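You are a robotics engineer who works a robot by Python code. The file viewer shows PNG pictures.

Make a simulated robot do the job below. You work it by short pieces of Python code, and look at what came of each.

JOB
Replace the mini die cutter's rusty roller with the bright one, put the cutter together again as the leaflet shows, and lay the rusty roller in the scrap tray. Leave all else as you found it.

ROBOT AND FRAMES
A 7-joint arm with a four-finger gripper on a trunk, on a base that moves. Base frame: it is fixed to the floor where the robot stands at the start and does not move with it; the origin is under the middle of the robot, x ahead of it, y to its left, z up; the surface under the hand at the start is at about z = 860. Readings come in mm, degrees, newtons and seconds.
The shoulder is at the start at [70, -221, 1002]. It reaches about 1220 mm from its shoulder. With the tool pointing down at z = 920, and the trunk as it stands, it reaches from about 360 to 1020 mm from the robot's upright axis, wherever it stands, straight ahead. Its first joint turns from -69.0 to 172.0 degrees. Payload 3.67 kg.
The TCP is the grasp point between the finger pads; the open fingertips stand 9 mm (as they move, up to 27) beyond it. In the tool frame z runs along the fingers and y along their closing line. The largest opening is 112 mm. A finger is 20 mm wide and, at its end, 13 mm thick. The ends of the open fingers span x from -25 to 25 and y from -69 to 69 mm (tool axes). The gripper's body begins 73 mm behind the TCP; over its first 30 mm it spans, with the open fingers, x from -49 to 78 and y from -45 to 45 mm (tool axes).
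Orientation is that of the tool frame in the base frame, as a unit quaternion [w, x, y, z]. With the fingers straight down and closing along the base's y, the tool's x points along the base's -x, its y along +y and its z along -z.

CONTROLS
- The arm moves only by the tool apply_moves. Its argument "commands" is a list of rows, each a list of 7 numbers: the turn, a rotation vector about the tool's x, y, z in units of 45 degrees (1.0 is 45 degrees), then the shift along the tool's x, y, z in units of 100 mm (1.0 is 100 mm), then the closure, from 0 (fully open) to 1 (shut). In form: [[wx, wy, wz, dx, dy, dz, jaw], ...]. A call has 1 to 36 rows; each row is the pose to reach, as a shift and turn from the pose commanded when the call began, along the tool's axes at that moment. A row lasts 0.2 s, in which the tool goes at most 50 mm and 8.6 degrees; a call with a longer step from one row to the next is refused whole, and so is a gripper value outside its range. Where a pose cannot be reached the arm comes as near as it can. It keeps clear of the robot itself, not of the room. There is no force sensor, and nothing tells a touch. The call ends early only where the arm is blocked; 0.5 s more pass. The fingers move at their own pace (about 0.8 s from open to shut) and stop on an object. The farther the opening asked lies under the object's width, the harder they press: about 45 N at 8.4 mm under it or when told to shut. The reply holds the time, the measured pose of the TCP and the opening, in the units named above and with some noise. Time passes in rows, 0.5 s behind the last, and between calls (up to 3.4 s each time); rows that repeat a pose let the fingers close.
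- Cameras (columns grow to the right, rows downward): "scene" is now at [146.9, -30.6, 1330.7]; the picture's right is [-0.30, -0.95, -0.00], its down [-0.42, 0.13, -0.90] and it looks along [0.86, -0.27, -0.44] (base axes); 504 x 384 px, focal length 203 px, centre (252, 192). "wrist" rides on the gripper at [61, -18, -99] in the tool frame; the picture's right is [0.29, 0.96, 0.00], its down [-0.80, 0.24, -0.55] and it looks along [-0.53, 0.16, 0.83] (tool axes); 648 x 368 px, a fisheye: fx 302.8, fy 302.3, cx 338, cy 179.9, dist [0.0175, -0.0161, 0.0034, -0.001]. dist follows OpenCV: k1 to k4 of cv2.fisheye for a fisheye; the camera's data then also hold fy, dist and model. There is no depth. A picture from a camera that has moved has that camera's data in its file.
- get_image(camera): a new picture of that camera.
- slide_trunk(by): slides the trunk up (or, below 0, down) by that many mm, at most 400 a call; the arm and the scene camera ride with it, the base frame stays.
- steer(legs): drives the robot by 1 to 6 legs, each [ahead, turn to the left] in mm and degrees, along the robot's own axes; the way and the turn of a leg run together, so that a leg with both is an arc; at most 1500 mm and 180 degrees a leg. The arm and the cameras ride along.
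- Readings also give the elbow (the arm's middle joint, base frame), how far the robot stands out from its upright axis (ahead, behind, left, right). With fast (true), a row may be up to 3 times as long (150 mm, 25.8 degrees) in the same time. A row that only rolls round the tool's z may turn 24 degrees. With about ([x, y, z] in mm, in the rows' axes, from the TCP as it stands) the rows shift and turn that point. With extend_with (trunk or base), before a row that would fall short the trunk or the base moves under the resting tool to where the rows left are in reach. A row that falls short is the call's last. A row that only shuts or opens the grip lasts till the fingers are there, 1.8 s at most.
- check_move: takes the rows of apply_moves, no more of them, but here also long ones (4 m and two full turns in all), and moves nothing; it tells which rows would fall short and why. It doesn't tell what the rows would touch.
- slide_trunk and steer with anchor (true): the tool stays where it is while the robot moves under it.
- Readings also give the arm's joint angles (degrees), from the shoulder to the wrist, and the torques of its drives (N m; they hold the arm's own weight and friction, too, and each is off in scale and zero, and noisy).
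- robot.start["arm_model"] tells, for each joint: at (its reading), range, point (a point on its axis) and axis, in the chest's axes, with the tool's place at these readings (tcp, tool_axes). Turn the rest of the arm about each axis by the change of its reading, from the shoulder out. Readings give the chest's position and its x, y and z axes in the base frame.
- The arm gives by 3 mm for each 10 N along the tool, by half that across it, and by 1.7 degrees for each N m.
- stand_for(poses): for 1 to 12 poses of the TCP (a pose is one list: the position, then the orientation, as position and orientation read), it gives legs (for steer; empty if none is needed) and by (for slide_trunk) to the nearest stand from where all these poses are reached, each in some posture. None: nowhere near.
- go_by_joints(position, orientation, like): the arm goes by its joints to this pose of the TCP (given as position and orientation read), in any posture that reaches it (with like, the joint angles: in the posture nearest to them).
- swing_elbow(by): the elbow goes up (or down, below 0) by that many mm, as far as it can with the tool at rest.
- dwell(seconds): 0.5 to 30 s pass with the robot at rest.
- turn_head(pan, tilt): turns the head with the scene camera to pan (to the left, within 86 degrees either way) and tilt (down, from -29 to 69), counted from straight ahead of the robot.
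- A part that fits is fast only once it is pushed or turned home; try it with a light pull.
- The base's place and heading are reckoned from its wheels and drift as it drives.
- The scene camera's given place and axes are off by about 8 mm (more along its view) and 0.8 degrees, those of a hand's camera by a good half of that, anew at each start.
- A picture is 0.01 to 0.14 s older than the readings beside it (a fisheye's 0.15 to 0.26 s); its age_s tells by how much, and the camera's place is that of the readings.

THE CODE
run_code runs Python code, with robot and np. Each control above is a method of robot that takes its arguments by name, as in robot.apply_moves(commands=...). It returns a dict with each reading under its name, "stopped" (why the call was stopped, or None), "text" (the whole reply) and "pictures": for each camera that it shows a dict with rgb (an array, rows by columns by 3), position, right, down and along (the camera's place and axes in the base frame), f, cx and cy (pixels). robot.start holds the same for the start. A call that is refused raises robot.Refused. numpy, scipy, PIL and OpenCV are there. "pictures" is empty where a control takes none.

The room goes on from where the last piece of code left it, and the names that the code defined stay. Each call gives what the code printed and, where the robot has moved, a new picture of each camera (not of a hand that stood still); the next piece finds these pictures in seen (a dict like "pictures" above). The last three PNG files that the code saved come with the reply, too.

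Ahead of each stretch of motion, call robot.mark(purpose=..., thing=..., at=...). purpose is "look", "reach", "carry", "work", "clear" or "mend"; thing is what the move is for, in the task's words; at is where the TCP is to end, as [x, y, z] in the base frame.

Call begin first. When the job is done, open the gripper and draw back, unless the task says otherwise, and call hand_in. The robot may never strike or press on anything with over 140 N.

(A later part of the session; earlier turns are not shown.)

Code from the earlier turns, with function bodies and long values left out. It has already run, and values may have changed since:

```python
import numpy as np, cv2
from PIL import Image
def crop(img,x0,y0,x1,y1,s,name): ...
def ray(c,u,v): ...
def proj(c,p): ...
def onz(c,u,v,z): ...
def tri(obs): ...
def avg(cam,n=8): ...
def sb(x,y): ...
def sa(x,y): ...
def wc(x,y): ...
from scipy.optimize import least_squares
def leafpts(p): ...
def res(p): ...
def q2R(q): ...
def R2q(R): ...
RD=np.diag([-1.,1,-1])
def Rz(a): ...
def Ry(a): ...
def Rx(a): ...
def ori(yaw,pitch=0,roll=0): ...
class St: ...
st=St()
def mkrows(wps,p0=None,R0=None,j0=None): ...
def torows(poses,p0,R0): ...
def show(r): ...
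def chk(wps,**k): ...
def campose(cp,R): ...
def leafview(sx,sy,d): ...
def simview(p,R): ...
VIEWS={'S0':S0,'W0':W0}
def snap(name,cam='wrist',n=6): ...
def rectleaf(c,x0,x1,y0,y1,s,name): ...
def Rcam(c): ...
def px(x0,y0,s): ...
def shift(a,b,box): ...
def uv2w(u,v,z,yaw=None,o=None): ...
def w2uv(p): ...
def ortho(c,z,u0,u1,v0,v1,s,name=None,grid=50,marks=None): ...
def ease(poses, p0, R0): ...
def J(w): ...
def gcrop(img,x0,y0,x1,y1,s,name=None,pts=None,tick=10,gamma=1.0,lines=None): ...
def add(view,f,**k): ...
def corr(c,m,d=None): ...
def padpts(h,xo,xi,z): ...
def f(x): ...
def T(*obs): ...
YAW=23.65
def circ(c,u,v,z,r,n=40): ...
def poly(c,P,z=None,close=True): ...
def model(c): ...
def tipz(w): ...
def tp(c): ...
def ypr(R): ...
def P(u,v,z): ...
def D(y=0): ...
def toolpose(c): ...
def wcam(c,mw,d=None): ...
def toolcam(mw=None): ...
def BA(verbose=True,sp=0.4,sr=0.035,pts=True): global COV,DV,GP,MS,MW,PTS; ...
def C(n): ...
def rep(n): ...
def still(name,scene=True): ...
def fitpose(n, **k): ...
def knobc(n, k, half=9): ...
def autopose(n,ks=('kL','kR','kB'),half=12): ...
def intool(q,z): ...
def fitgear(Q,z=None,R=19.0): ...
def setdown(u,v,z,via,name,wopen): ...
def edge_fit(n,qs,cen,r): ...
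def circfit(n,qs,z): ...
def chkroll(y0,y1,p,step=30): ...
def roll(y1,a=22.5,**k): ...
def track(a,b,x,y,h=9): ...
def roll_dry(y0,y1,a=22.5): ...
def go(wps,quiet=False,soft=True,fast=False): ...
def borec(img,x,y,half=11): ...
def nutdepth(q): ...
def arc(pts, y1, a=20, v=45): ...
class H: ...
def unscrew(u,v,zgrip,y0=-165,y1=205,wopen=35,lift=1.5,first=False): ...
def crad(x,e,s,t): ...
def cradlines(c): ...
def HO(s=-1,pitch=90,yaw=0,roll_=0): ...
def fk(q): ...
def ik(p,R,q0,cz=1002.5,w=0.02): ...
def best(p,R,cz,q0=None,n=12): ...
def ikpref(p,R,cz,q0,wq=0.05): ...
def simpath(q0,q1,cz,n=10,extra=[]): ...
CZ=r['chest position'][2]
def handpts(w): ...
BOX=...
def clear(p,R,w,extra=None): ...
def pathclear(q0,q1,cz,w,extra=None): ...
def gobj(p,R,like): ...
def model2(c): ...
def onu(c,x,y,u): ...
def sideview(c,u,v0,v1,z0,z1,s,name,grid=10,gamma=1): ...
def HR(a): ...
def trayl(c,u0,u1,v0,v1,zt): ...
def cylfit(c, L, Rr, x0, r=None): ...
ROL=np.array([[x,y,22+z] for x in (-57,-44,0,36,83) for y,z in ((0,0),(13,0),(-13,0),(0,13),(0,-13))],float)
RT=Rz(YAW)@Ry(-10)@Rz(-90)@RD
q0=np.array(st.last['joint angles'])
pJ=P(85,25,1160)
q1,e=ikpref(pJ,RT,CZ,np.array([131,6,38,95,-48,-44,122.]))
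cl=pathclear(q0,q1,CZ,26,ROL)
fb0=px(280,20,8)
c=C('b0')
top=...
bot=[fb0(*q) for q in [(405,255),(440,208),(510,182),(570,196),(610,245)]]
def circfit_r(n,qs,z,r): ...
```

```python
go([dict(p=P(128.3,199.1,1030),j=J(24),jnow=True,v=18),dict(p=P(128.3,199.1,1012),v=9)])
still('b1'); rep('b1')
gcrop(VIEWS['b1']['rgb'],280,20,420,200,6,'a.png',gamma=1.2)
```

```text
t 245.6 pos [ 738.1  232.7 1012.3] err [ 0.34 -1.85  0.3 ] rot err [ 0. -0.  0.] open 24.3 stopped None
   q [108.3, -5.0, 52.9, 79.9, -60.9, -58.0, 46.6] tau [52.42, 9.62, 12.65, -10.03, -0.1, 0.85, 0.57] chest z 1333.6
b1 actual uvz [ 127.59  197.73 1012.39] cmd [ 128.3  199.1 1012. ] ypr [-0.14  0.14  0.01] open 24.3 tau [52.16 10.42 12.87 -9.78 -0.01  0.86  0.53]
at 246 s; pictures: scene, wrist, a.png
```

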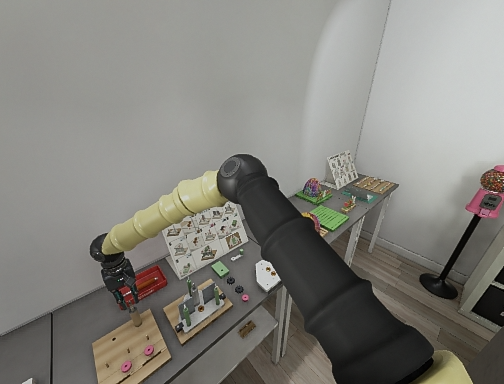

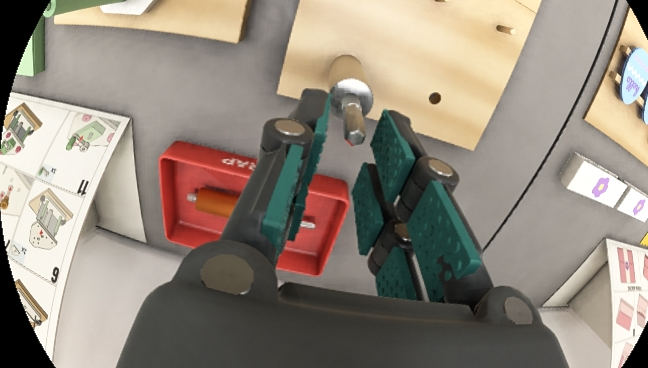

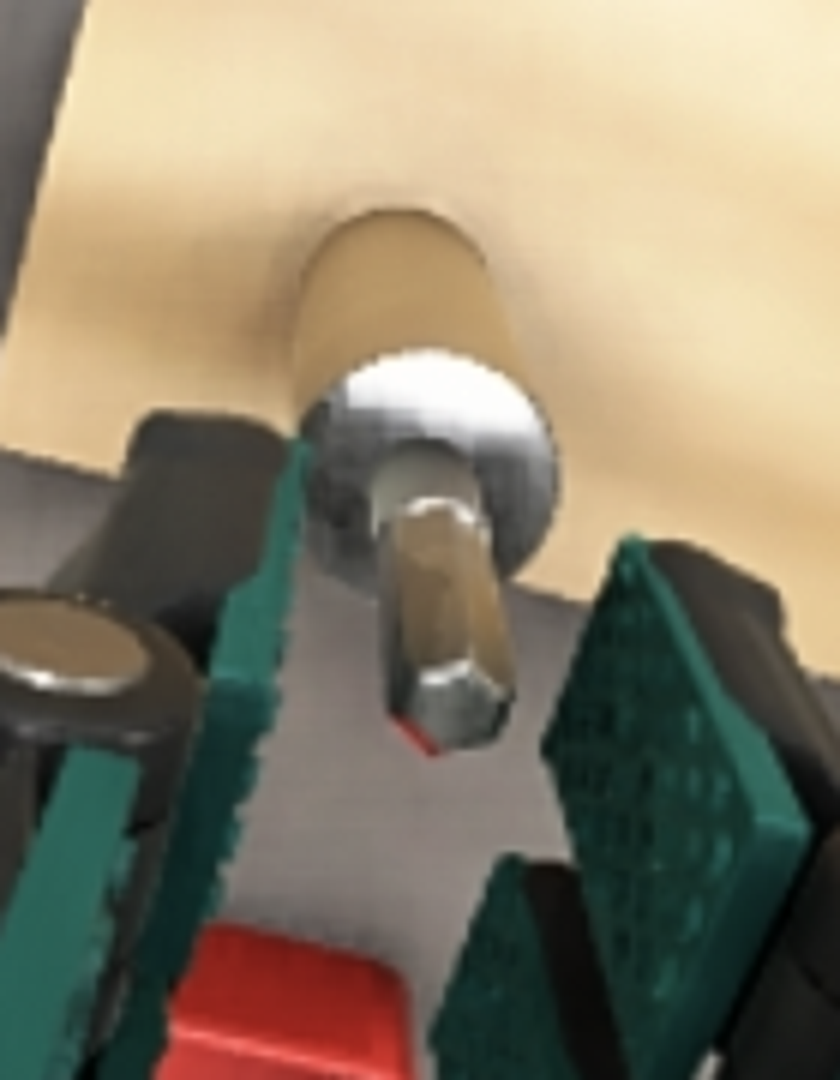

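```python
fb1=px(280,20,6)
def circtool(qs,z,r=None,x0=(15,0)):
    Q=np.array([intool(q,z)[:2] for q in qs])
    s=least_squares(lambda x:np.hypot(*(Q-x[:2]).T)-(x[2] if r is None else r),[*x0,12.7]); return s.x,np.abs(s.fun).max().round(2)
top1=[fb1(*q) for q in [(305,430),(345,375),(420,348),(490,370),(540,420),(560,485),(548,540),(515,578)]]
bot1=[fb1(*q) for q in [(303,275),(335,230),(395,208),(450,222),(487,265)]]
print('shaft top',intool(fb1(453,712),9.8),'body top',circtool(top1,58.5),'body bot',circtool(bot1,136.8,12.7))
```

```text
shaft top [14.2   1.12  9.8 ] body top (array([14.64,  1.13, 12.75]), np.float64(0.5)) body bot (array([14.86,  0.81, 12.7 ]), np.float64(0.21))
at 246 s; pictures: none, as the robot has not moved
```

```python
go([dict(p=P(128.3,200.0,1012),j=1.0,jnow=True,n=3)])
still('b2'); rep('b2')
robot.mark(purpose='carry',thing='bright roller',at=list(P(15,-0.5,1033)))
go([dict(p=P(128.3,200.0,1030),v=6),dict(p=P(128.3,200.0,1050),v=14)])
still('b3'); rep('b3')
I=np.concatenate([np.array(gcrop(VIEWS[n]['rgb'],310,35,390,155,8,gamma=1.2)) for n in ['b2','b3']],1); Image.fromarray(I).save('a.png')
gcrop(VIEWS['b3s']['rgb'],100,265,160,345,12,'b.png');
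```

```text
t 247.6 pos [ 736.4  234.3 1012.9] err [-0.99 -1.07  0.9 ] rot err [-0.09 -0.14  0.  ] open 9.7 stopped None
   q [108.4, -5.2, 52.8, 79.9, -61.0, -57.9, 46.7] tau [48.98, 8.01, 11.28, -8.71, 0.36, 0.77, 0.57] chest z 1333.6
b2 actual uvz [ 127.    199.59 1012.91] cmd [ 128.3  200.  1012. ] ypr [-0.14  0.12 -0.11] open 9.7 tau [49.09  8.73 11.57 -8.86  0.2   0.87  0.54]
t 249.5 pos [ 737.   235.8 1049.8] err [-0.39  0.43 -0.2 ] rot err [ 0.02 -0.11  0.  ] open 9.7 stopped None
   q [110.8, -4.2, 54.5, 80.7, -59.5, -60.0, 46.2] tau [54.61, 10.5, 14.36, -12.09, 0.07, 0.66, 0.58] chest z 1330.2
b3 actual uvz [ 128.05  200.67 1049.65] cmd [ 128.3  200.  1050. ] ypr [-0.14  0.17 -0.  ] open 9.7 tau [ 54.29  10.69  13.98 -11.46   0.04   0.8    0.49]
at 250 s; pictures: scene, wrist, a.png, b.png
```

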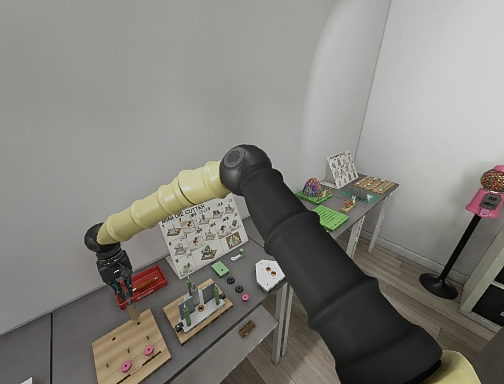

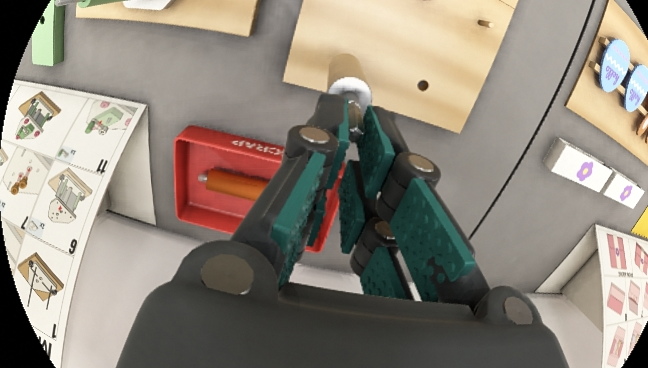

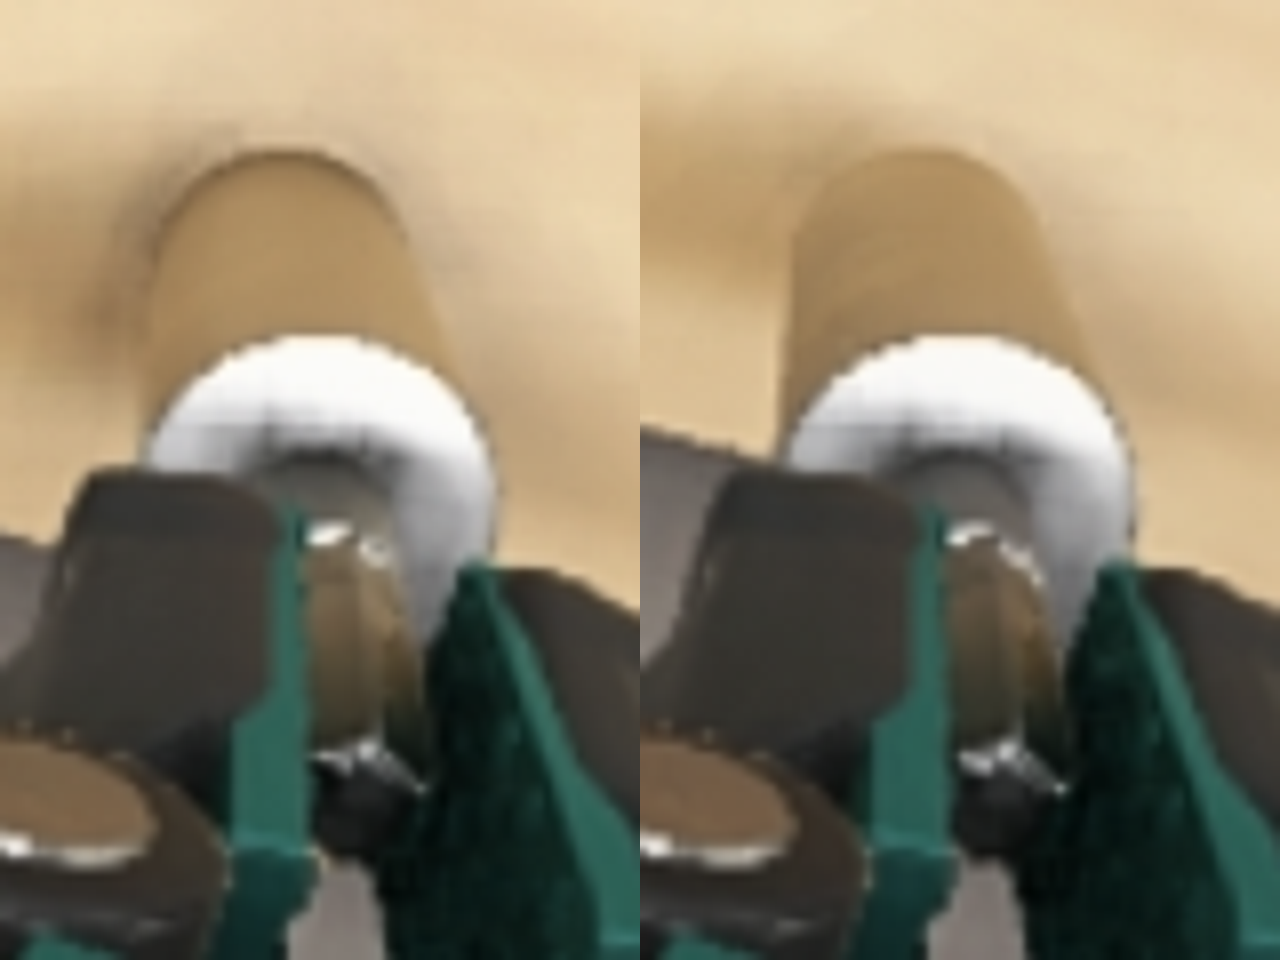

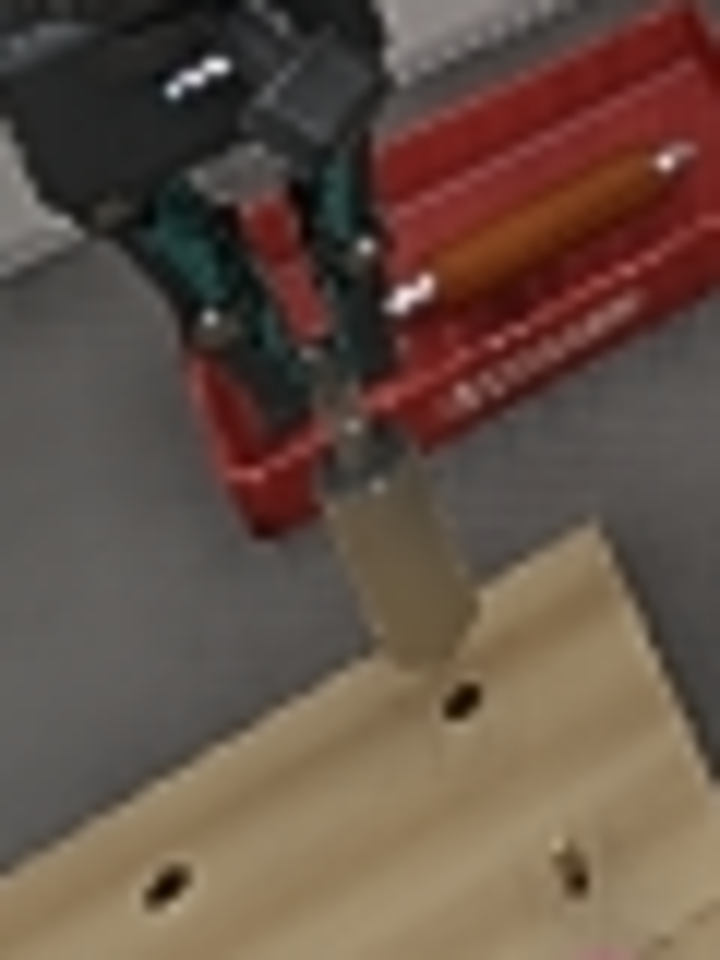

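```python
fb3=px(310,35,8)
top3=[fb3(*q) for q in [(150,458),(190,392),(250,348),(320,333),(390,350),(455,402),(492,470),(495,540)]]
bot3=[fb3(*q) for q in [(158,232),(200,178),(250,152),(290,147),(345,165),(395,212),(410,250)]]
print('body top',circtool(top3,59.0,12.72),'body bot',circtool(bot3,137.3,12.72))
print('pads',intool(fb3(303,512),26.4),intool(fb3(468,568),26.4))
print('vertex',intool(fb3(378,745),10.3),intool(fb3(425,790),11.5))
```

```text
body top (array([15.31,  0.31, 12.7 ]), np.float64(0.36)) body bot (array([15.41, -0.12, 12.7 ]), np.float64(0.26))
pads [24.86 -4.91 26.4 ] [24.37  5.03 26.4 ]
vertex [18.78  0.42 10.3 ] [16.56  3.81 11.5 ]
at 250 s; pictures: none, as the robot has not moved
```

```python
go([dict(p=P(120,185,1150),v=42),dict(p=P(95,140,1178),v=42),dict(p=P(18,8,1178),v=42),dict(p=P(14.2,-0.2,1140),v=30),dict(p=P(14.8,-0.2,1075),v=30),dict(p=P(15.0,-0.2,1056),v=14)])
still('b4'); rep('b4')
c=C('b4')
L=[circ(c,-0.2,-0.5,896.7,11.7),circ(c,-0.2,-0.5,892.5,11.7)]
for n in ['kL','kR','kB']:
    u,v,z=w2uv(PTS[n]); L+=[circ(c,u,v,1002.5,2.2),circ(c,u,v,976,8.3)]
gcrop(c['rgb'],215,0,485,170,5,'a.png',lines=L)
gcrop(c['rgb'],310,35,390,155,8,'b.png')
gcrop(VIEWS['b4s']['rgb'],165,265,235,345,12,'c.png');
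```

```text
t 253.8 pos [ 714.5    7.3 1055.4] err [ 0.58  0.77 -0.6 ] rot err [ 0.02 -0.11  0.  ] open 9.7 stopped None
   q [117.0, 17.6, 48.2, 102.3, -67.2, -55.0, 44.2] tau [51.77, 4.36, 15.24, -9.18, -0.01, 0.71, 0.5] chest z 1331.7
b4 actual uvz [  15.7     0.27 1055.43] cmd [  15.    -0.2 1056. ] ypr [-0.11  0.2   0.  ] open 9.7 tau [51.29  3.91 15.06 -9.13 -0.05  0.81  0.47]
at 254 s; pictures: scene, wrist, a.png, b.png, c.png
```

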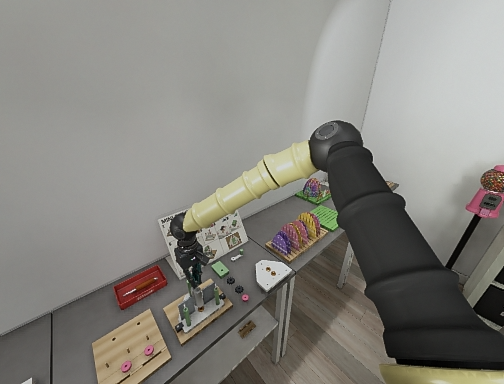

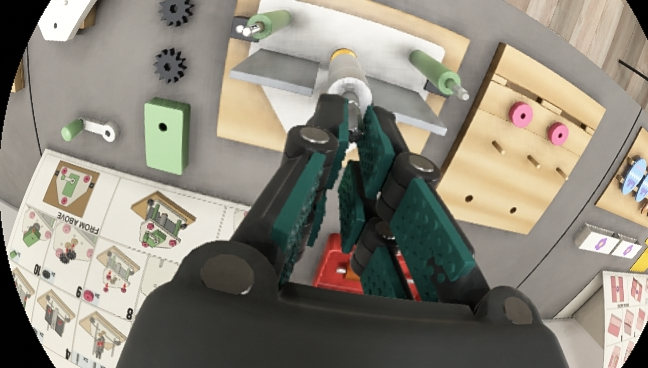

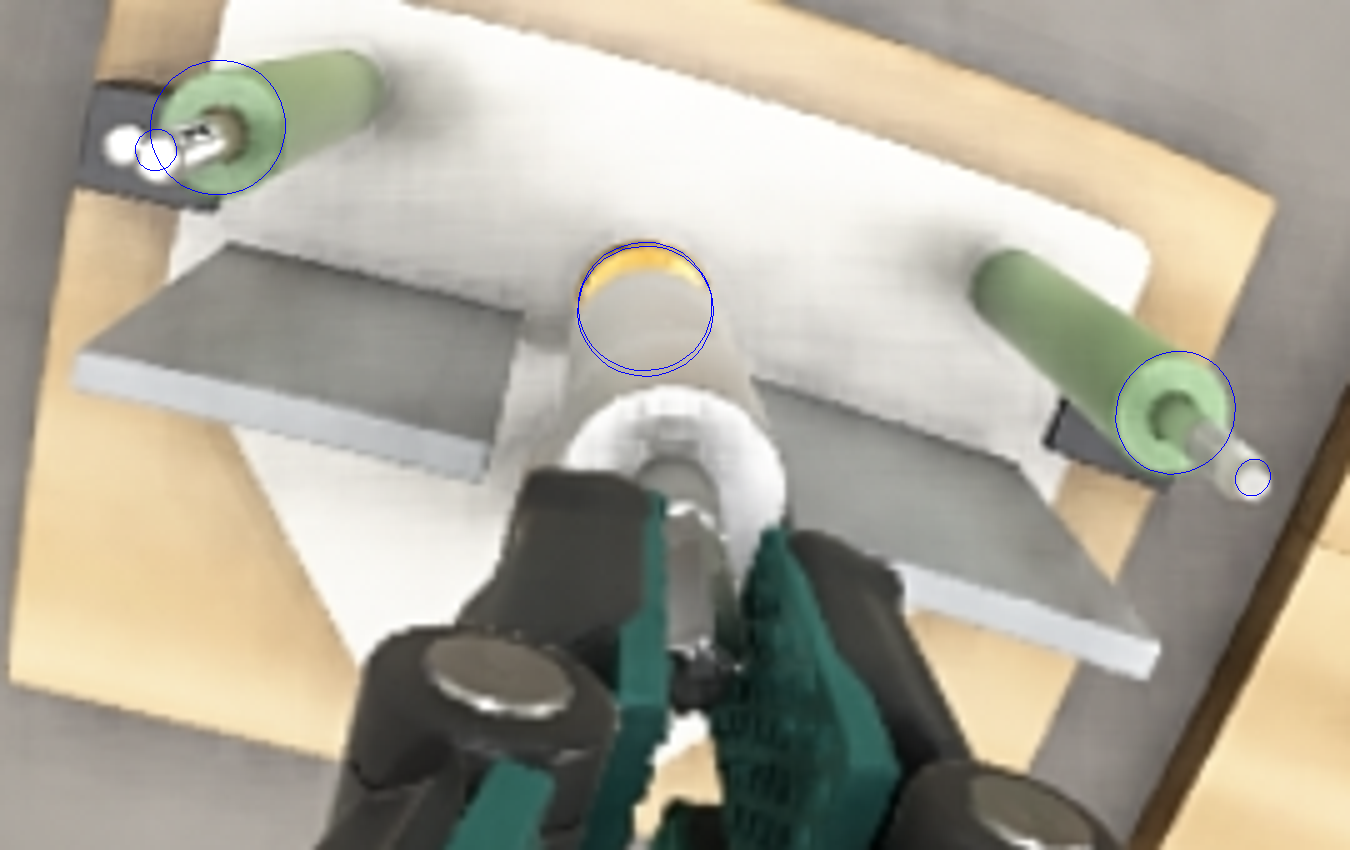

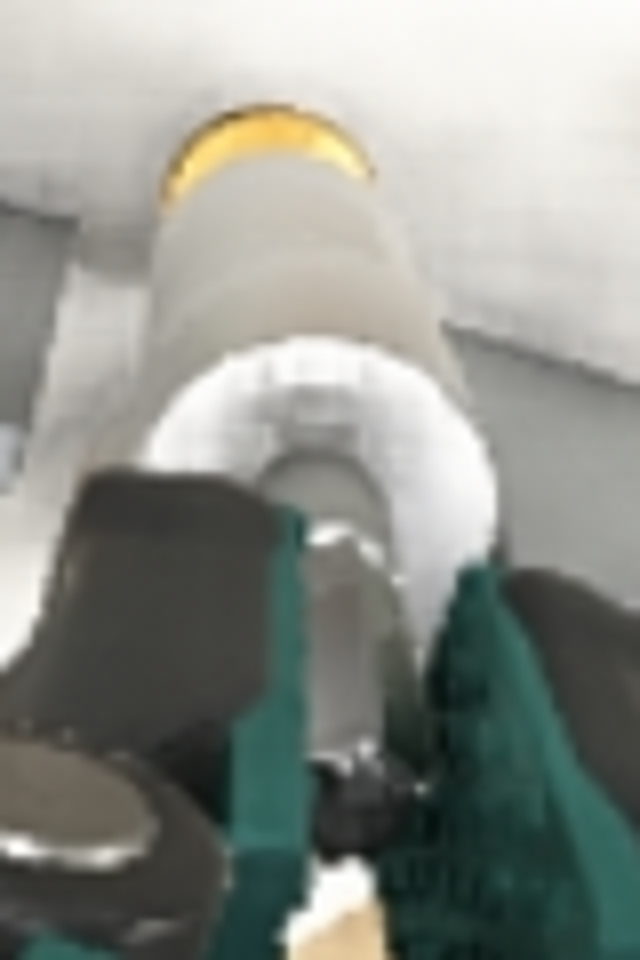

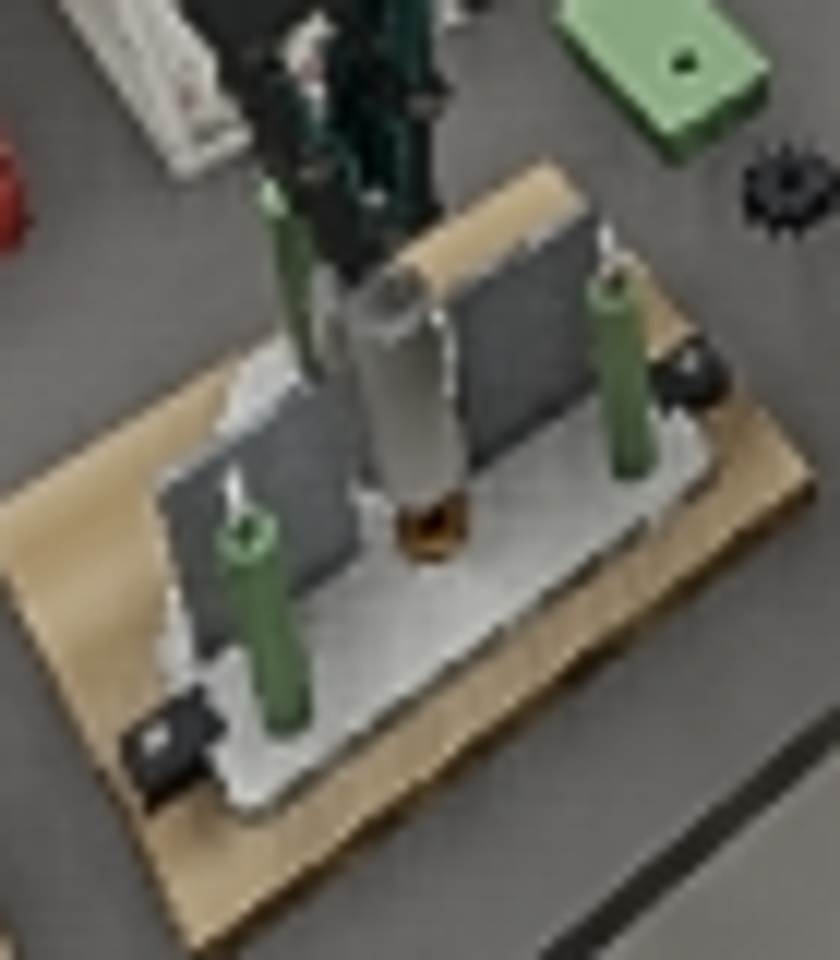

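```python
bush4=[fb3(*q) for q in [(161,205),(178,155),(220,115),(270,102),(320,115),(360,150),(376,180)]]
for z in (159,163): print(z,circtool(bush4,z,11.8),circtool(bush4,z))
bot4=[fb3(*q) for q in [(168,212),(205,175),(250,155),(290,151),(340,168),(368,188)]]
print('roller bottom',circtool(bot4,137.3,12.72))
p,R=C('b4')['tp']; print('stub by readings',w2uv(p+R@[15.4,-0.2,151.3]))
fa4=px(215,0,5)
print('rod tops',w2uv(onz(C('b4'),*fa4(1252,480),1002.5)),w2uv(onz(C('b4'),*fa4(158,160),1002.5)))
print('guide tops',[w2uv(onz(C('b4'),*fa4(*q),975.5)) for q in [(78,352),(73,386),(490,446),(481,482),(1161,645),(1146,680)]])
```

```text
159 (array([17.33, -1.38, 12.7 ]), np.float64(0.16)) (array([17.45, -1.43, 11.7 ]), np.float64(0.14))
163 (array([16.84, -1.16, 12.7 ]), np.float64(0.14)) (array([16.74, -1.12, 11.88]), np.float64(0.14))
roller bottom (array([14.87, -0.4 , 12.7 ]), np.float64(0.15))
stub by readings [  0.84   0.11 904.07]
rod tops [ -23.92   61.56 1002.5 ] [ -23.38  -61.75 1002.5 ]
guide tops [array([  7.18, -74.45, 975.5 ]), array([ 11.78, -74.41, 975.5 ]), array([  6.99, -20.46, 975.5 ]), array([ 11.92, -20.37, 975.5 ]), array([  6.68,  73.85, 975.5 ]), array([ 12.25,  74.1 , 975.5 ])]
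at 254 s; pictures: none, as the robot has not moved
```

```python
robot.mark(purpose='work',thing='bright roller',at=list(P(13.7,-0.9,1033.5)))
go([dict(p=P(13.7,-0.9,1051),v=5),dict(p=P(13.7,-0.9,1043),v=3)])
still('b5'); rep('b5')
I=np.concatenate([np.array(gcrop(VIEWS[n]['rgb'],310,35,390,155,7)) for n in ['b4','b5']],1); Image.fromarray(I).save('a.png')
```

```text
t 255.8 pos [ 712.1    5.6 1043. ] err [-0.91  0.23  0.  ] rot err [ 0.14 -0.09 -0.11] open 9.7 stopped None
   q [116.5, 17.2, 47.4, 102.4, -67.9, -53.9, 44.6] tau [51.68, 3.36, 14.51, -8.97, 0.08, 0.77, 0.45] chest z 1331.7
b5 actual uvz [  12.96   -0.13 1042.91] cmd [  13.7   -0.9 1043. ] ypr [-0.13  0.19  0.02] open 9.7 tau [51.41  4.59 14.97 -9.08 -0.02  0.77  0.5 ]
at 256 s; pictures: scene, wrist, a.png
```

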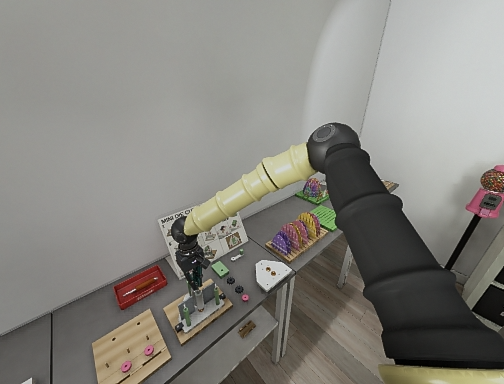

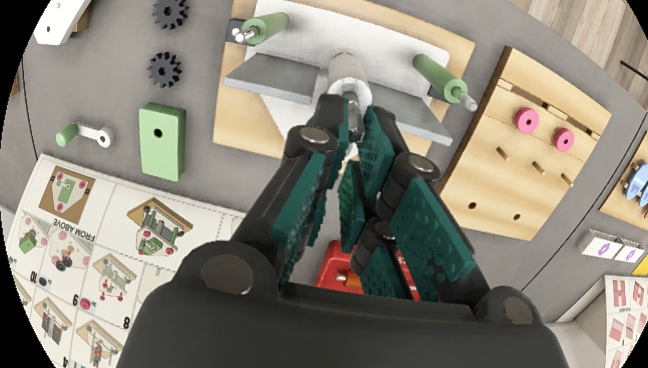

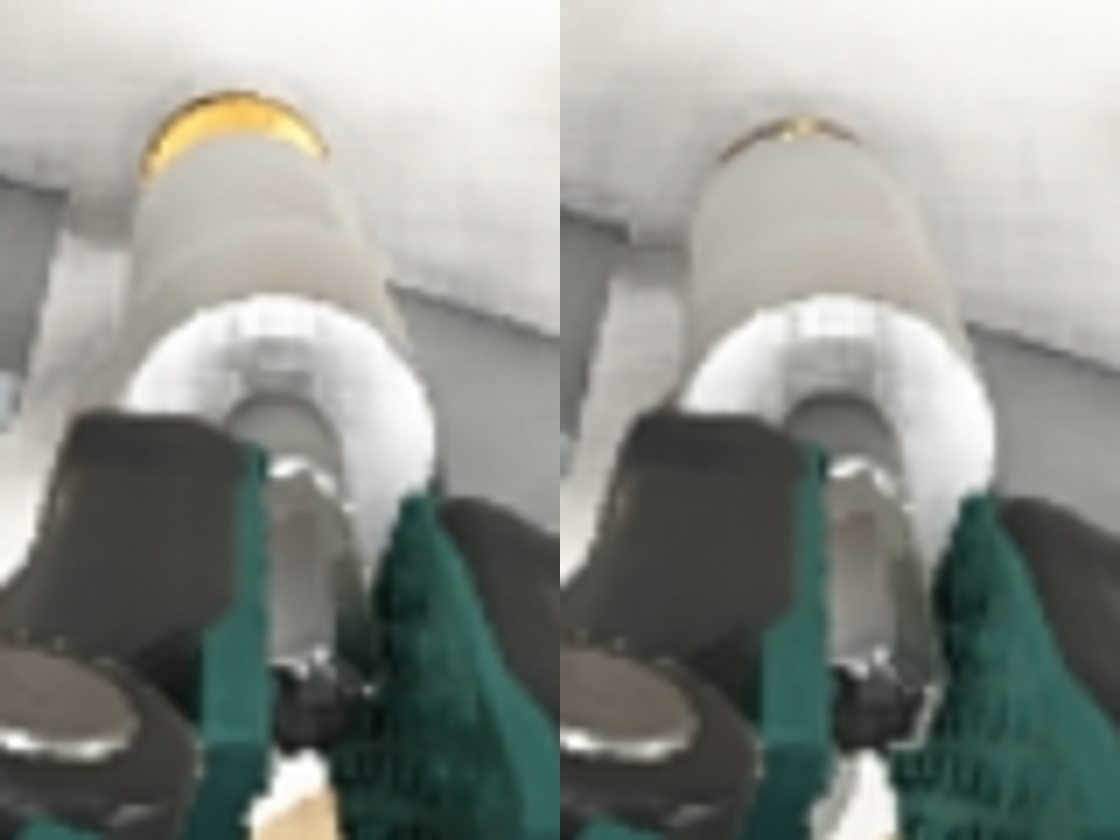

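```python
go([dict(p=P(14.0,-0.9,1032.3),v=3.6)])
still('b6'); rep('b6')
I=np.concatenate([np.array(gcrop(VIEWS[n]['rgb'],310,35,390,155,7)) for n in ['b5','b6']],1); Image.fromarray(I).save('a.png')
```

```text
t 257.2 pos [ 712.7    5.8 1032.8] err [-0.59  0.31  0.5 ] rot err [ 0.   -0.   -0.11] open 9.7 stopped None
   q [115.6, 17.2, 47.4, 102.2, -68.7, -53.6, 45.0] tau [51.49, 4.07, 14.26, -8.98, 0.01, 0.67, 0.5] chest z 1332.3
b6 actual uvz [  13.44   -0.49 1032.65] cmd [  14.    -0.9 1032.3] ypr [-0.15  0.09 -0.04] open 9.7 tau [52.24  3.53 14.6  -8.81 -0.02  0.69  0.55]
at 258 s; pictures: scene, wrist, a.png
```

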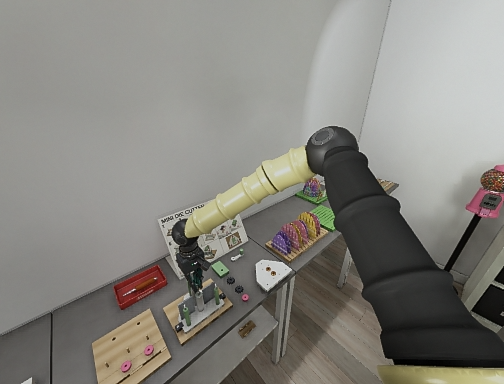

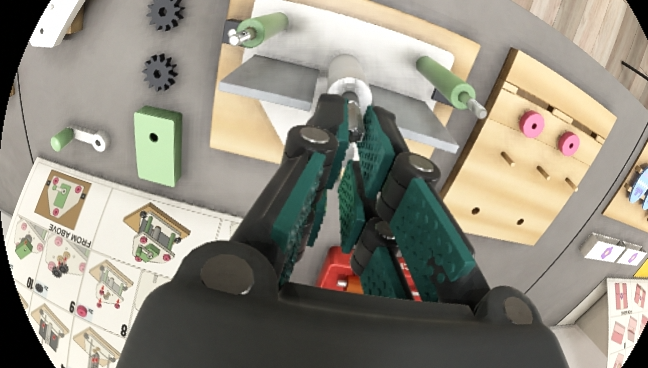

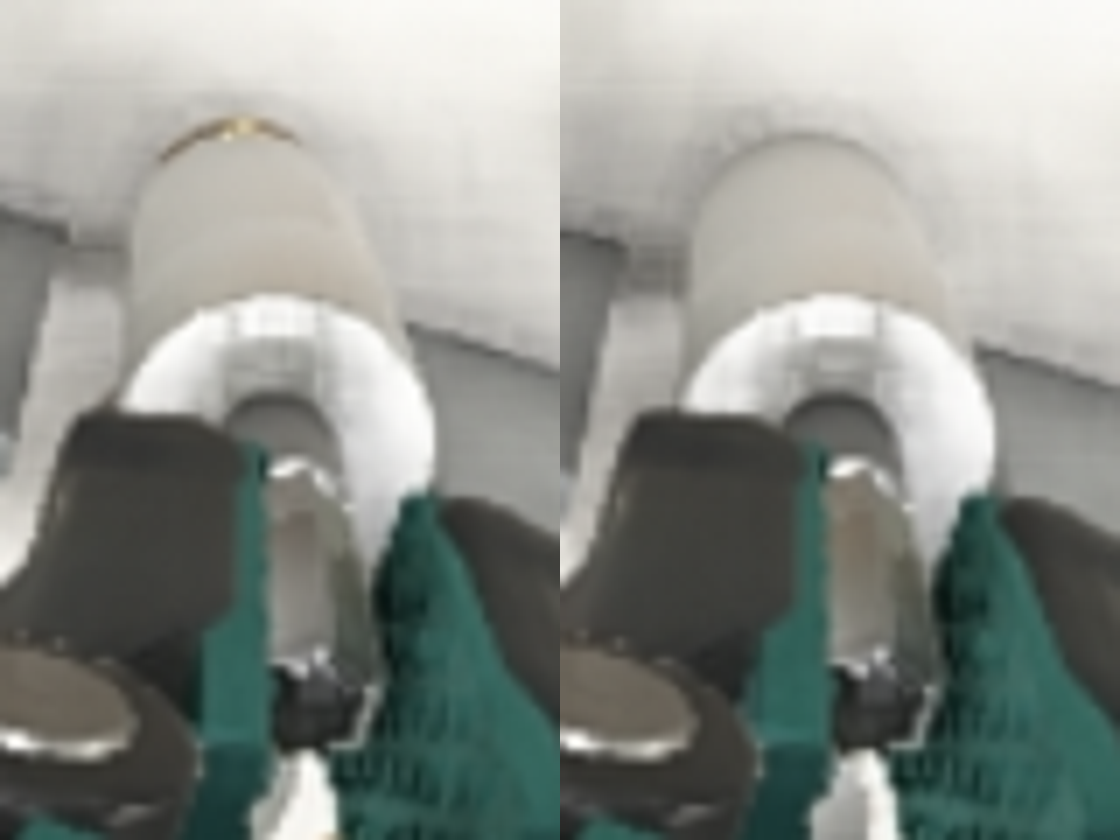

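```python
import inspect
print(list(VIEWS.keys())[-20:])
for k in list(VIEWS.keys())[-8:]:
    if not k.endswith('s'):
        try: rep(k)
        except Exception as e: print(k,e)
k=[k for k in VIEWS if not k.endswith('s')][-1]
Image.fromarray(VIEWS[k]['rgb']).resize((1296,736),Image.BICUBIC).save('a.png')
Image.fromarray(VIEWS[k+'s']['rgb']).resize((1008,768),Image.BICUBIC).save('b.png')
```

```text
['r2s', 'r3', 'r3s', 'r4', 'r4s', 'r5', 'b0', 'b0s', 'b1', 'b1s', 'b2', 'b2s', 'b3', 'b3s', 'b4', 'b4s', 'b5', 'b5s', 'b6', 'b6s']
b3 actual uvz [ 128.05  200.67 1049.65] cmd [ 128.3  200.  1050. ] ypr [-0.14  0.17 -0.  ] open 9.7 tau [ 54.29  10.69  13.98 -11.46   0.04   0.8    0.49]
b4 actual uvz [  15.7     0.27 1055.43] cmd [  15.    -0.2 1056. ] ypr [-0.11  0.2   0.  ] open 9.7 tau [51.29  3.91 15.06 -9.13 -0.05  0.81  0.47]
b5 actual uvz [  12.96   -0.13 1042.91] cmd [  13.7   -0.9 1043. ] ypr [-0.13  0.19  0.02] open 9.7 tau [51.41  4.59 14.97 -9.08 -0.02  0.77  0.5 ]
b6 actual uvz [  13.44   -0.49 1032.65] cmd [  14.    -0.9 1032.3] ypr [-0.15  0.09 -0.04] open 9.7 tau [52.24  3.53 14.6  -8.81 -0.02  0.69  0.55]
at 258 s; pictures: a.png, b.png
```

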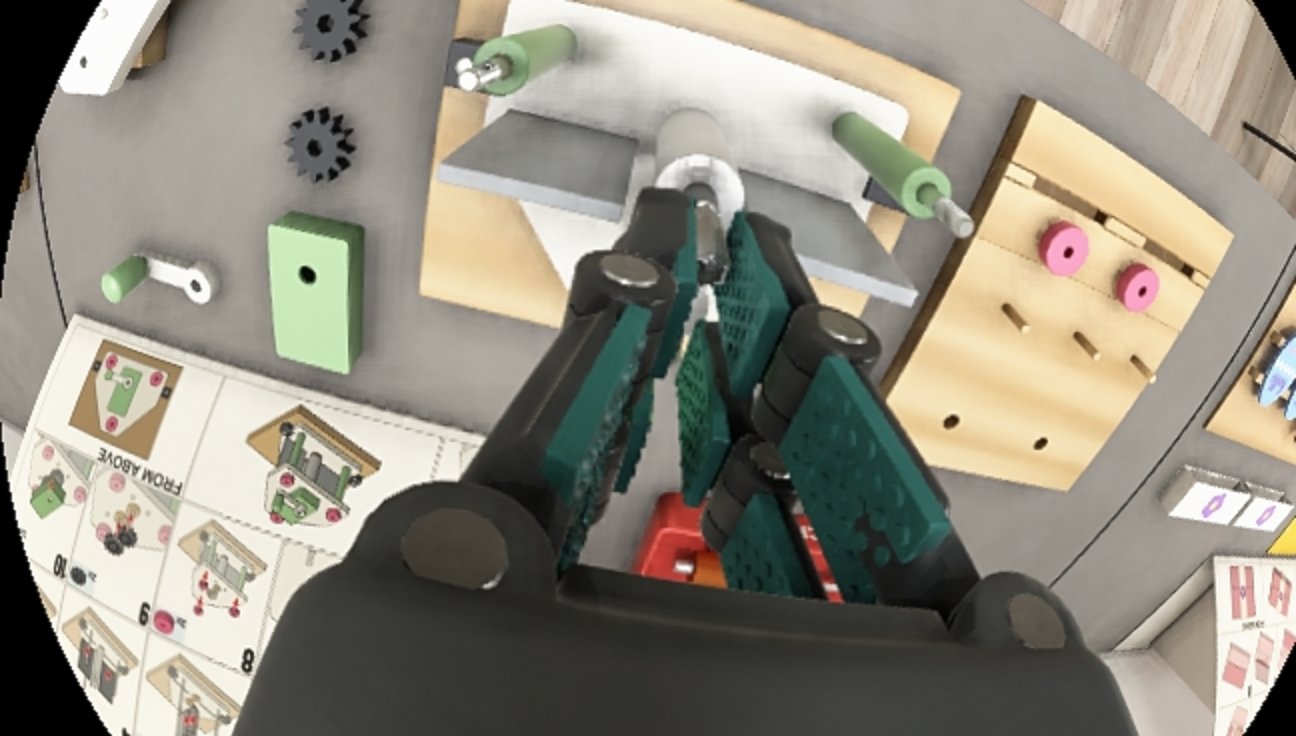

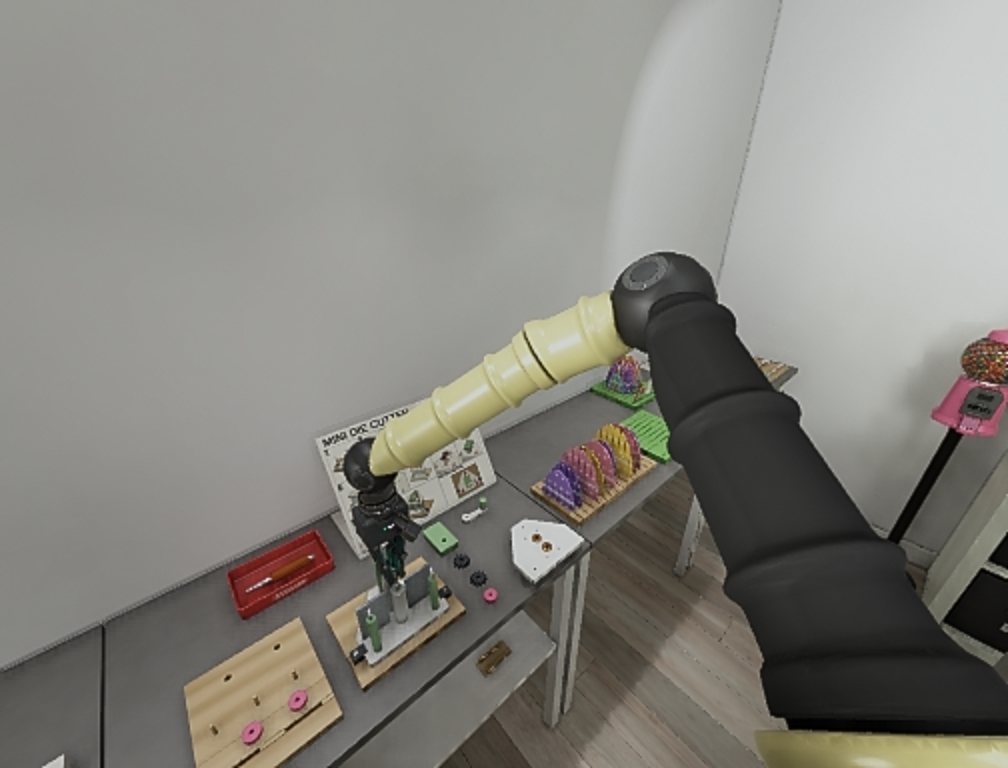

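```python
go([dict(p=P(14.4,-0.8,1030.6),v=2)],soft=False)
still('b7'); rep('b7')
print(robot.start.keys())
```

```text
t 258.0 pos [ 714.2    5.2 1030.6] err [ 0.59 -0.54  0.  ] rot err [-0.02  0.11  0.  ] open 9.7 stopped None
   q [115.4, 17.1, 47.5, 101.9, -68.5, -53.9, 44.7] tau [49.24, 2.68, 13.55, -8.47, -0.03, 0.88, 0.54] chest z 1332.3
b7 actual uvz [  14.49   -1.19 1030.8 ] cmd [  14.4   -0.8 1030.6] ypr [-0.17 -0.03 -0.03] open 9.7 tau [49.68  3.09 13.39 -8.26 -0.12  0.76  0.52]
dict_keys(['stopped', 'text', 'clock', 'position', 'orientation', 'opening', 'joint angles', 'joint torques', 'elbow', 'trunk travel left (down, up)', 'robot x, y, heading', 'stands out', 'chest position', 'chest axes', 'head pan, tilt', 'pictures', 'arm_model'])
at 259 s; pictures: scene, wrist
```

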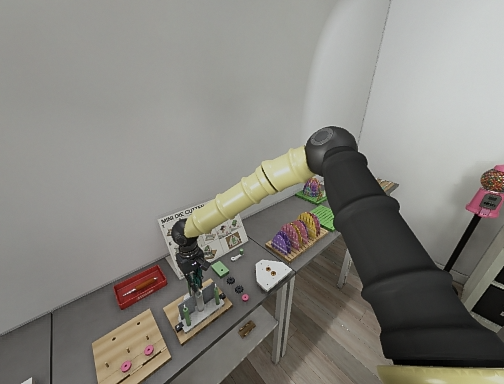

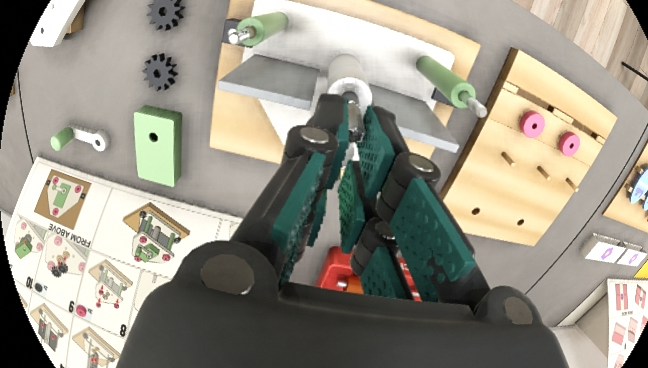

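```python
for k in VIEWS:
    if VIEWS[k].get('model')=='fisheye' and k[0] in 'rhgc':
        try:
            c=VIEWS[k]; print(k, np.round(w2uv(c['tcp']),1), np.round(ypr(c['Rt']),0), c.get('open'), np.round(c['q'],0) if 'q' in c else None)
        except Exception as e: print(k,e)
print(BOX)
```

```text
cr0 [  -0.    -0.6 1038.5] [90.  0.  0.] 43.8 [145.  15.  44.  97. -36. -69. -65.]
cr1 [  -0.7   -0.3 1038.7] [90.  0.  0.] 21.4 [145.  15.  44.  97. -36. -69. -65.]
cr2 [  -0.7   -0.3 1072. ] [90.  0.  0.] 21.4 [146.  15.  46.  95. -35. -72. -65.]
cr3 [ 145. -265.  890.] [90.  0.  0.] 21.4 [122.  18.  38.  66. -44. -71. -88.]
cr4 [ 145. -265.  890.] [90.  0.  0.] None None
co0 [  16.7   -0.  1080. ] [0. 0. 0.] 72.5 [154.   2.  29.  92. -15. -67.   8.]
co1 [  16.2    0.3 1019.3] [0. 0. 0.] 50.3 [152.   2.  28.  96. -16. -60.   9.]
co2 [  16.2   -0.  1072. ] [0. 0. 0.] 50.3 [154.   2.  29.  93. -15. -66.   8.]
co3 [ 130.  -175.   892.5] [0. 0. 0.] 50.3 [132.   5.  21.  76. -22. -60.  -2.]
co4 [ 130.  -175.   892.5] [0. 0. 0.] None None
g0 [  14.     0.3 1062. ] [0. 0. 0.] 66.0 [154.   2.  29.  94. -16. -65.   8.]
g1 [ -15.2   -0.  1020.7] [0. 0. 0.] 38.7 [155.   3.  28. 101. -16. -59.   9.]
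g2 [ -15.2   -0.  1066. ] [0. 0. 0.] 38.7 [157.   3.  28.  98. -15. -64.   8.]
g3a [  32.  -178.   888.5] [0. 0. 0.] None None
g3b [  32.  -178.   888.5] [0. 0. 0.] 53.3 None
g4 [  18.5   -0.  1062. ] [0. 0. 0.] 53.3 [154.   2.  29.  93. -15. -65.   8.]
g5 [  18.3    0.2 1020.7] [0. 0. 0.] 37.5 [152.   1.  28.  96. -16. -61.   9.]
g6 [  18.3    0.2 1066. ] [0. 0. 0.] 37.5 [154.   2.  28.  93. -15. -65.   8.]
g7a [ -30.  -178.   889.3] [0. 0. 0.] None None
g7b [ -30.  -178.   889.3] [0. 0. 0.] 51.7 None
h0 [-92.   -0.4 983. ] [-90.  57.   0.] 31.9 [ 68.  46.  64. 129. -48.  72.  21.]
h1 [-50.6  -0.  982.5] [-90.  57.   0.] 11.9 [ 69.  43.  66. 125. -45.  70.  22.]
h2 [-50.6  -0.  994.5] [-90.  57.   0.] 11.9 [ 70.  43.  66. 126. -43.  70.  21.]
h3 [ -50.6   -0.  1012. ] [-90.  57.   0.] 11.9 [ 71.  44.  66. 128. -42.  70.  20.]
h4 [ -50.6   -0.  1046. ] [-90.  57.   0.] 11.9 [ 73.  45.  68. 130. -39.  70.  18.]
h5 [-125.  -334.7  896. ] [-90.  57.   0.] 11.9 [ 68.  68.  62. 106. -79.  49.  63.]
h6 [-125.  -334.7  887.4] [-90.  57.   0.] 11.9 [ 67.  67.  62. 105. -80.  50.  64.]
h7 [-125.  -334.7  887.4] [-90.  57.   0.] 20.2 [ 68.  67.  62. 105. -81.  50.  64.]
r0 [-72.   -0.3 940. ] [-117.   57.    0.] 42.1 [ 56.  45.  74. 123. -52.  66. 109.]
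r1 [-23.    0.  939.6] [-117.   57.    0.] 42.1 [ 58.  42.  76. 118. -48.  64. 110.]
r2 [-23.   -0.5 939.6] [-117.   57.    0.] 25.8 [ 58.  42.  76. 118. -49.  64. 110.]
r3 [-23.2  -0.5 966. ] [-117.   57.    0.] 25.8 [ 60.  43.  76. 121. -46.  64. 108.]
r4 [274. 127. 945.] [-90.  10.   0.] 25.8 [102. -13.  38.  55. -48. -48. 118.]
r5 [276.  131.  897.3] [-90.  10.   0.] None None
[((-43, 97), (-85, 85), (870, 1003)), ((28, 39), (-6, 6), (870, 1004)), ((102, 130), (186, 214), (870, 1008)), ((-115, 400), (-900, 900), (820, 860)), ((-75, 150), (148, 340), (850, 897)), ((221, 339), (47, 234), (860, 897)), ((215, 365), (-450, 0), (860, 1140))]
at 259 s; pictures: none, as the robot has not moved
```

```python
BOX[2]=((-7,7),(-7,7),(870,1024))   # front shaft again
BOX.append(((-118,25),(-420,-250),(860,900)))  # parked top plate
BOX.append(((-85,175),(-320,-145),(860,905)))  # parked gears, cover, crank
print(CZ)
qnow=np.array(st.last['joint angles'])
qrest=np.array([67.5,67,62,105,-80,50,64.])
for pv in [P(14,-1,1075),P(0,-20,1090),P(-20,-60,1100),P(-40,-100,1100)]:
    qv,e=ikpref(pv,D(0),CZ,qnow); 
    for ph in [P(-166,-334.7,900),P(-170,-334.7,930),P(-175,-334,970),P(-175,-300,1010)]:
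        qh,e2=ikpref(ph,HO(-1),CZ,qrest)
        print(np.round(w2uv(pv)),np.round(qv),np.round(w2uv(ph)),np.round(qh),round(e,2),round(e2,2),np.round(pathclear(qv,qh,CZ,24)))
```

```text
1332.3
[  14.   -1. 1075.] [117.  20.  52. 103. -68. -59.  45.] [-166. -335.  900.] [ 69.  71.  59. 109. -82.  50.  64.] 0.0 0.0 [  0.   0.   1.   8. 152. 176. 140.   0.   0.]
[  14.   -1. 1075.] [117.  20.  52. 103. -68. -59.  45.] [-170. -335.  930.] [ 71.  74.  59. 112. -81.  48.  63.] 0.0 0.0 [  0.   0.   1.  34. 157. 186. 148.   0.   0.]
[  14.   -1. 1075.] [117.  20.  52. 103. -68. -59.  45.] [-175. -334.  970.] [ 74.  77.  60. 116. -80.  44.  61.] 0.0 0.0 [  0.   0.   0.  68. 163. 199. 152.  30.  23.]
[  14.   -1. 1075.] [117.  20.  52. 103. -68. -59.  45.] [-175. -300. 1010.] [ 76.  79.  61. 122. -73.  43.  53.] 0.0 0.0 [  0.   1.   0.  95. 159. 212. 152.  67.  56.]
[   0.  -20. 1090.] [118.  22.  51. 105. -68. -59.  44.] [-166. -335.  900.] [ 69.  71.  59. 109. -82.  50.  64.] 0.0 0.0 [  0.   0.   0.  11. 169. 192. 148.   0.   0.]
[   0.  -20. 1090.] [118.  22.  51. 105. -68. -59.  44.] [-170. -335.  930.] [ 71.  74.  59. 112. -81.  48.  63.] 0.0 0.0 [  0.   0.   0.  37. 174. 202. 156.   0.   0.]
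[   0.  -20. 1090.] [118.  22.  51. 105. -68. -59.  44.] [-175. -334.  970.] [ 74.  77.  60. 116. -80.  44.  61.] 0.0 0.0 [  0.   4.   0.  72. 180. 215. 164.  33.  28.]
[   0.  -20. 1090.] [118.  22.  51. 105. -68. -59.  44.] [-175. -300. 1010.] [ 76.  79.  61. 122. -73.  43.  53.] 0.0 0.0 [  0.   9.   0. 102. 175. 229. 168.  70.  61.]
[ -20.  -60. 1100.] [120.  26.  49. 107. -68. -60.  41.] [-166. -335.  900.] [ 69.  71.  59. 109. -82.  50.  64.] 0.0 0.0 [  0.  24.  14.  12. 195. 217. 162.   0.   0.]
[ -20.  -60. 1100.] [120.  26.  49. 107. -68. -60.  41.] [-170. -335.  930.] [ 71.  74.  59. 112. -81.  48.  63.] 0.0 0.0 [  0.  28.  16.  39. 199. 227. 170.   0.   0.]
[ -20.  -60. 1100.] [120.  26.  49. 107. -68. -60.  41.] [-175. -334.  970.] [ 74.  77.  60. 116. -80.  44.  61.] 0.0 0.0 [  0.  35.  20.  74. 205. 239. 180.  35.  30.]
[ -20.  -60. 1100.] [120.  26.  49. 107. -68. -60.  41.] [-175. -300. 1010.] [ 76.  79.  61. 122. -73.  43.  53.] 0.0 0.0 [  0.  31.  11. 105. 198. 250. 188.  72.  62.]
[ -40. -100. 1100.] [121.  31.  48. 109. -69. -60.  38.] [-166. -335.  900.] [ 69.  71.  59. 109. -82.  50.  64.] 0.0 0.0 [  0.  59.  46.  13. 219. 241. 177.   0.   0.]
[ -40. -100. 1100.] [121.  31.  48. 109. -69. -60.  38.] [-170. -335.  930.] [ 71.  74.  59. 112. -81.  48.  63.] 0.0 0.0 [  0.  61.  48.  40. 222. 250. 185.   0.   0.]
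[ -40. -100. 1100.] [121.  31.  48. 109. -69. -60.  38.] [-175. -334.  970.] [ 74.  77.  60. 116. -80.  44.  61.] 0.0 0.0 [  0.  64.  52.  74. 227. 262. 195.  35.  30.]
[ -40. -100. 1100.] [121.  31.  48. 109. -69. -60.  38.] [-175. -300. 1010.] [ 76.  79.  61. 122. -73.  43.  53.] 0.0 0.0 [  0.  57.  42. 104. 217. 271. 208.  73.  61.]
at 259 s; pictures: none, as the robot has not moved
```

```python
robot.mark(purpose='clear',thing='bright roller',at=[float(x) for x in P(14.4,-0.8,1078)])
go([dict(j=J(26),jnow=True,n=2),dict(p=P(14.4,-0.8,1078),v=20)])
still('b8'); rep('b8')
c=C('b8')
pts=proj(c,np.array([P(-0.2,-0.5,1022.7),P(33.5,-0.6,1003),P(-24.2,61.6,1002.5),P(-24.4,-62.2,1002.5),P(-0.2,-0.5,975)]))
print(pts)
gcrop(VIEWS['b8']['rgb'],290,70,410,190,8,'a.png',pts=pts)
Image.fromarray(VIEWS['b8']['rgb']).resize((1296,736),Image.BICUBIC).save('b.png')
```

```text
t 260.3 pos [ 713.5    6.  1078.7] err [-0.11  0.26  0.7 ] rot err [0.11 0.02 0.  ] open 26.0 stopped None
   q [118.4, 18.3, 49.3, 102.6, -66.1, -56.7, 43.6] tau [47.98, 3.19, 13.44, -9.09, -0.03, 0.76, 0.46] chest z 1332.2
b8 actual uvz [  14.33   -0.49 1078.31] cmd [  14.4   -0.8 1078. ] ypr [-0.02 -0.03  0.01] open 26.0 tau [48.14  2.76 13.75 -8.7  -0.11  0.81  0.48]
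[[348.53 101.65]
 [331.98 138.82]
 [451.73  86.76]
 [257.39  28.47]
 [345.88  80.08]]
at 261 s; pictures: scene, wrist, a.png, b.png
```

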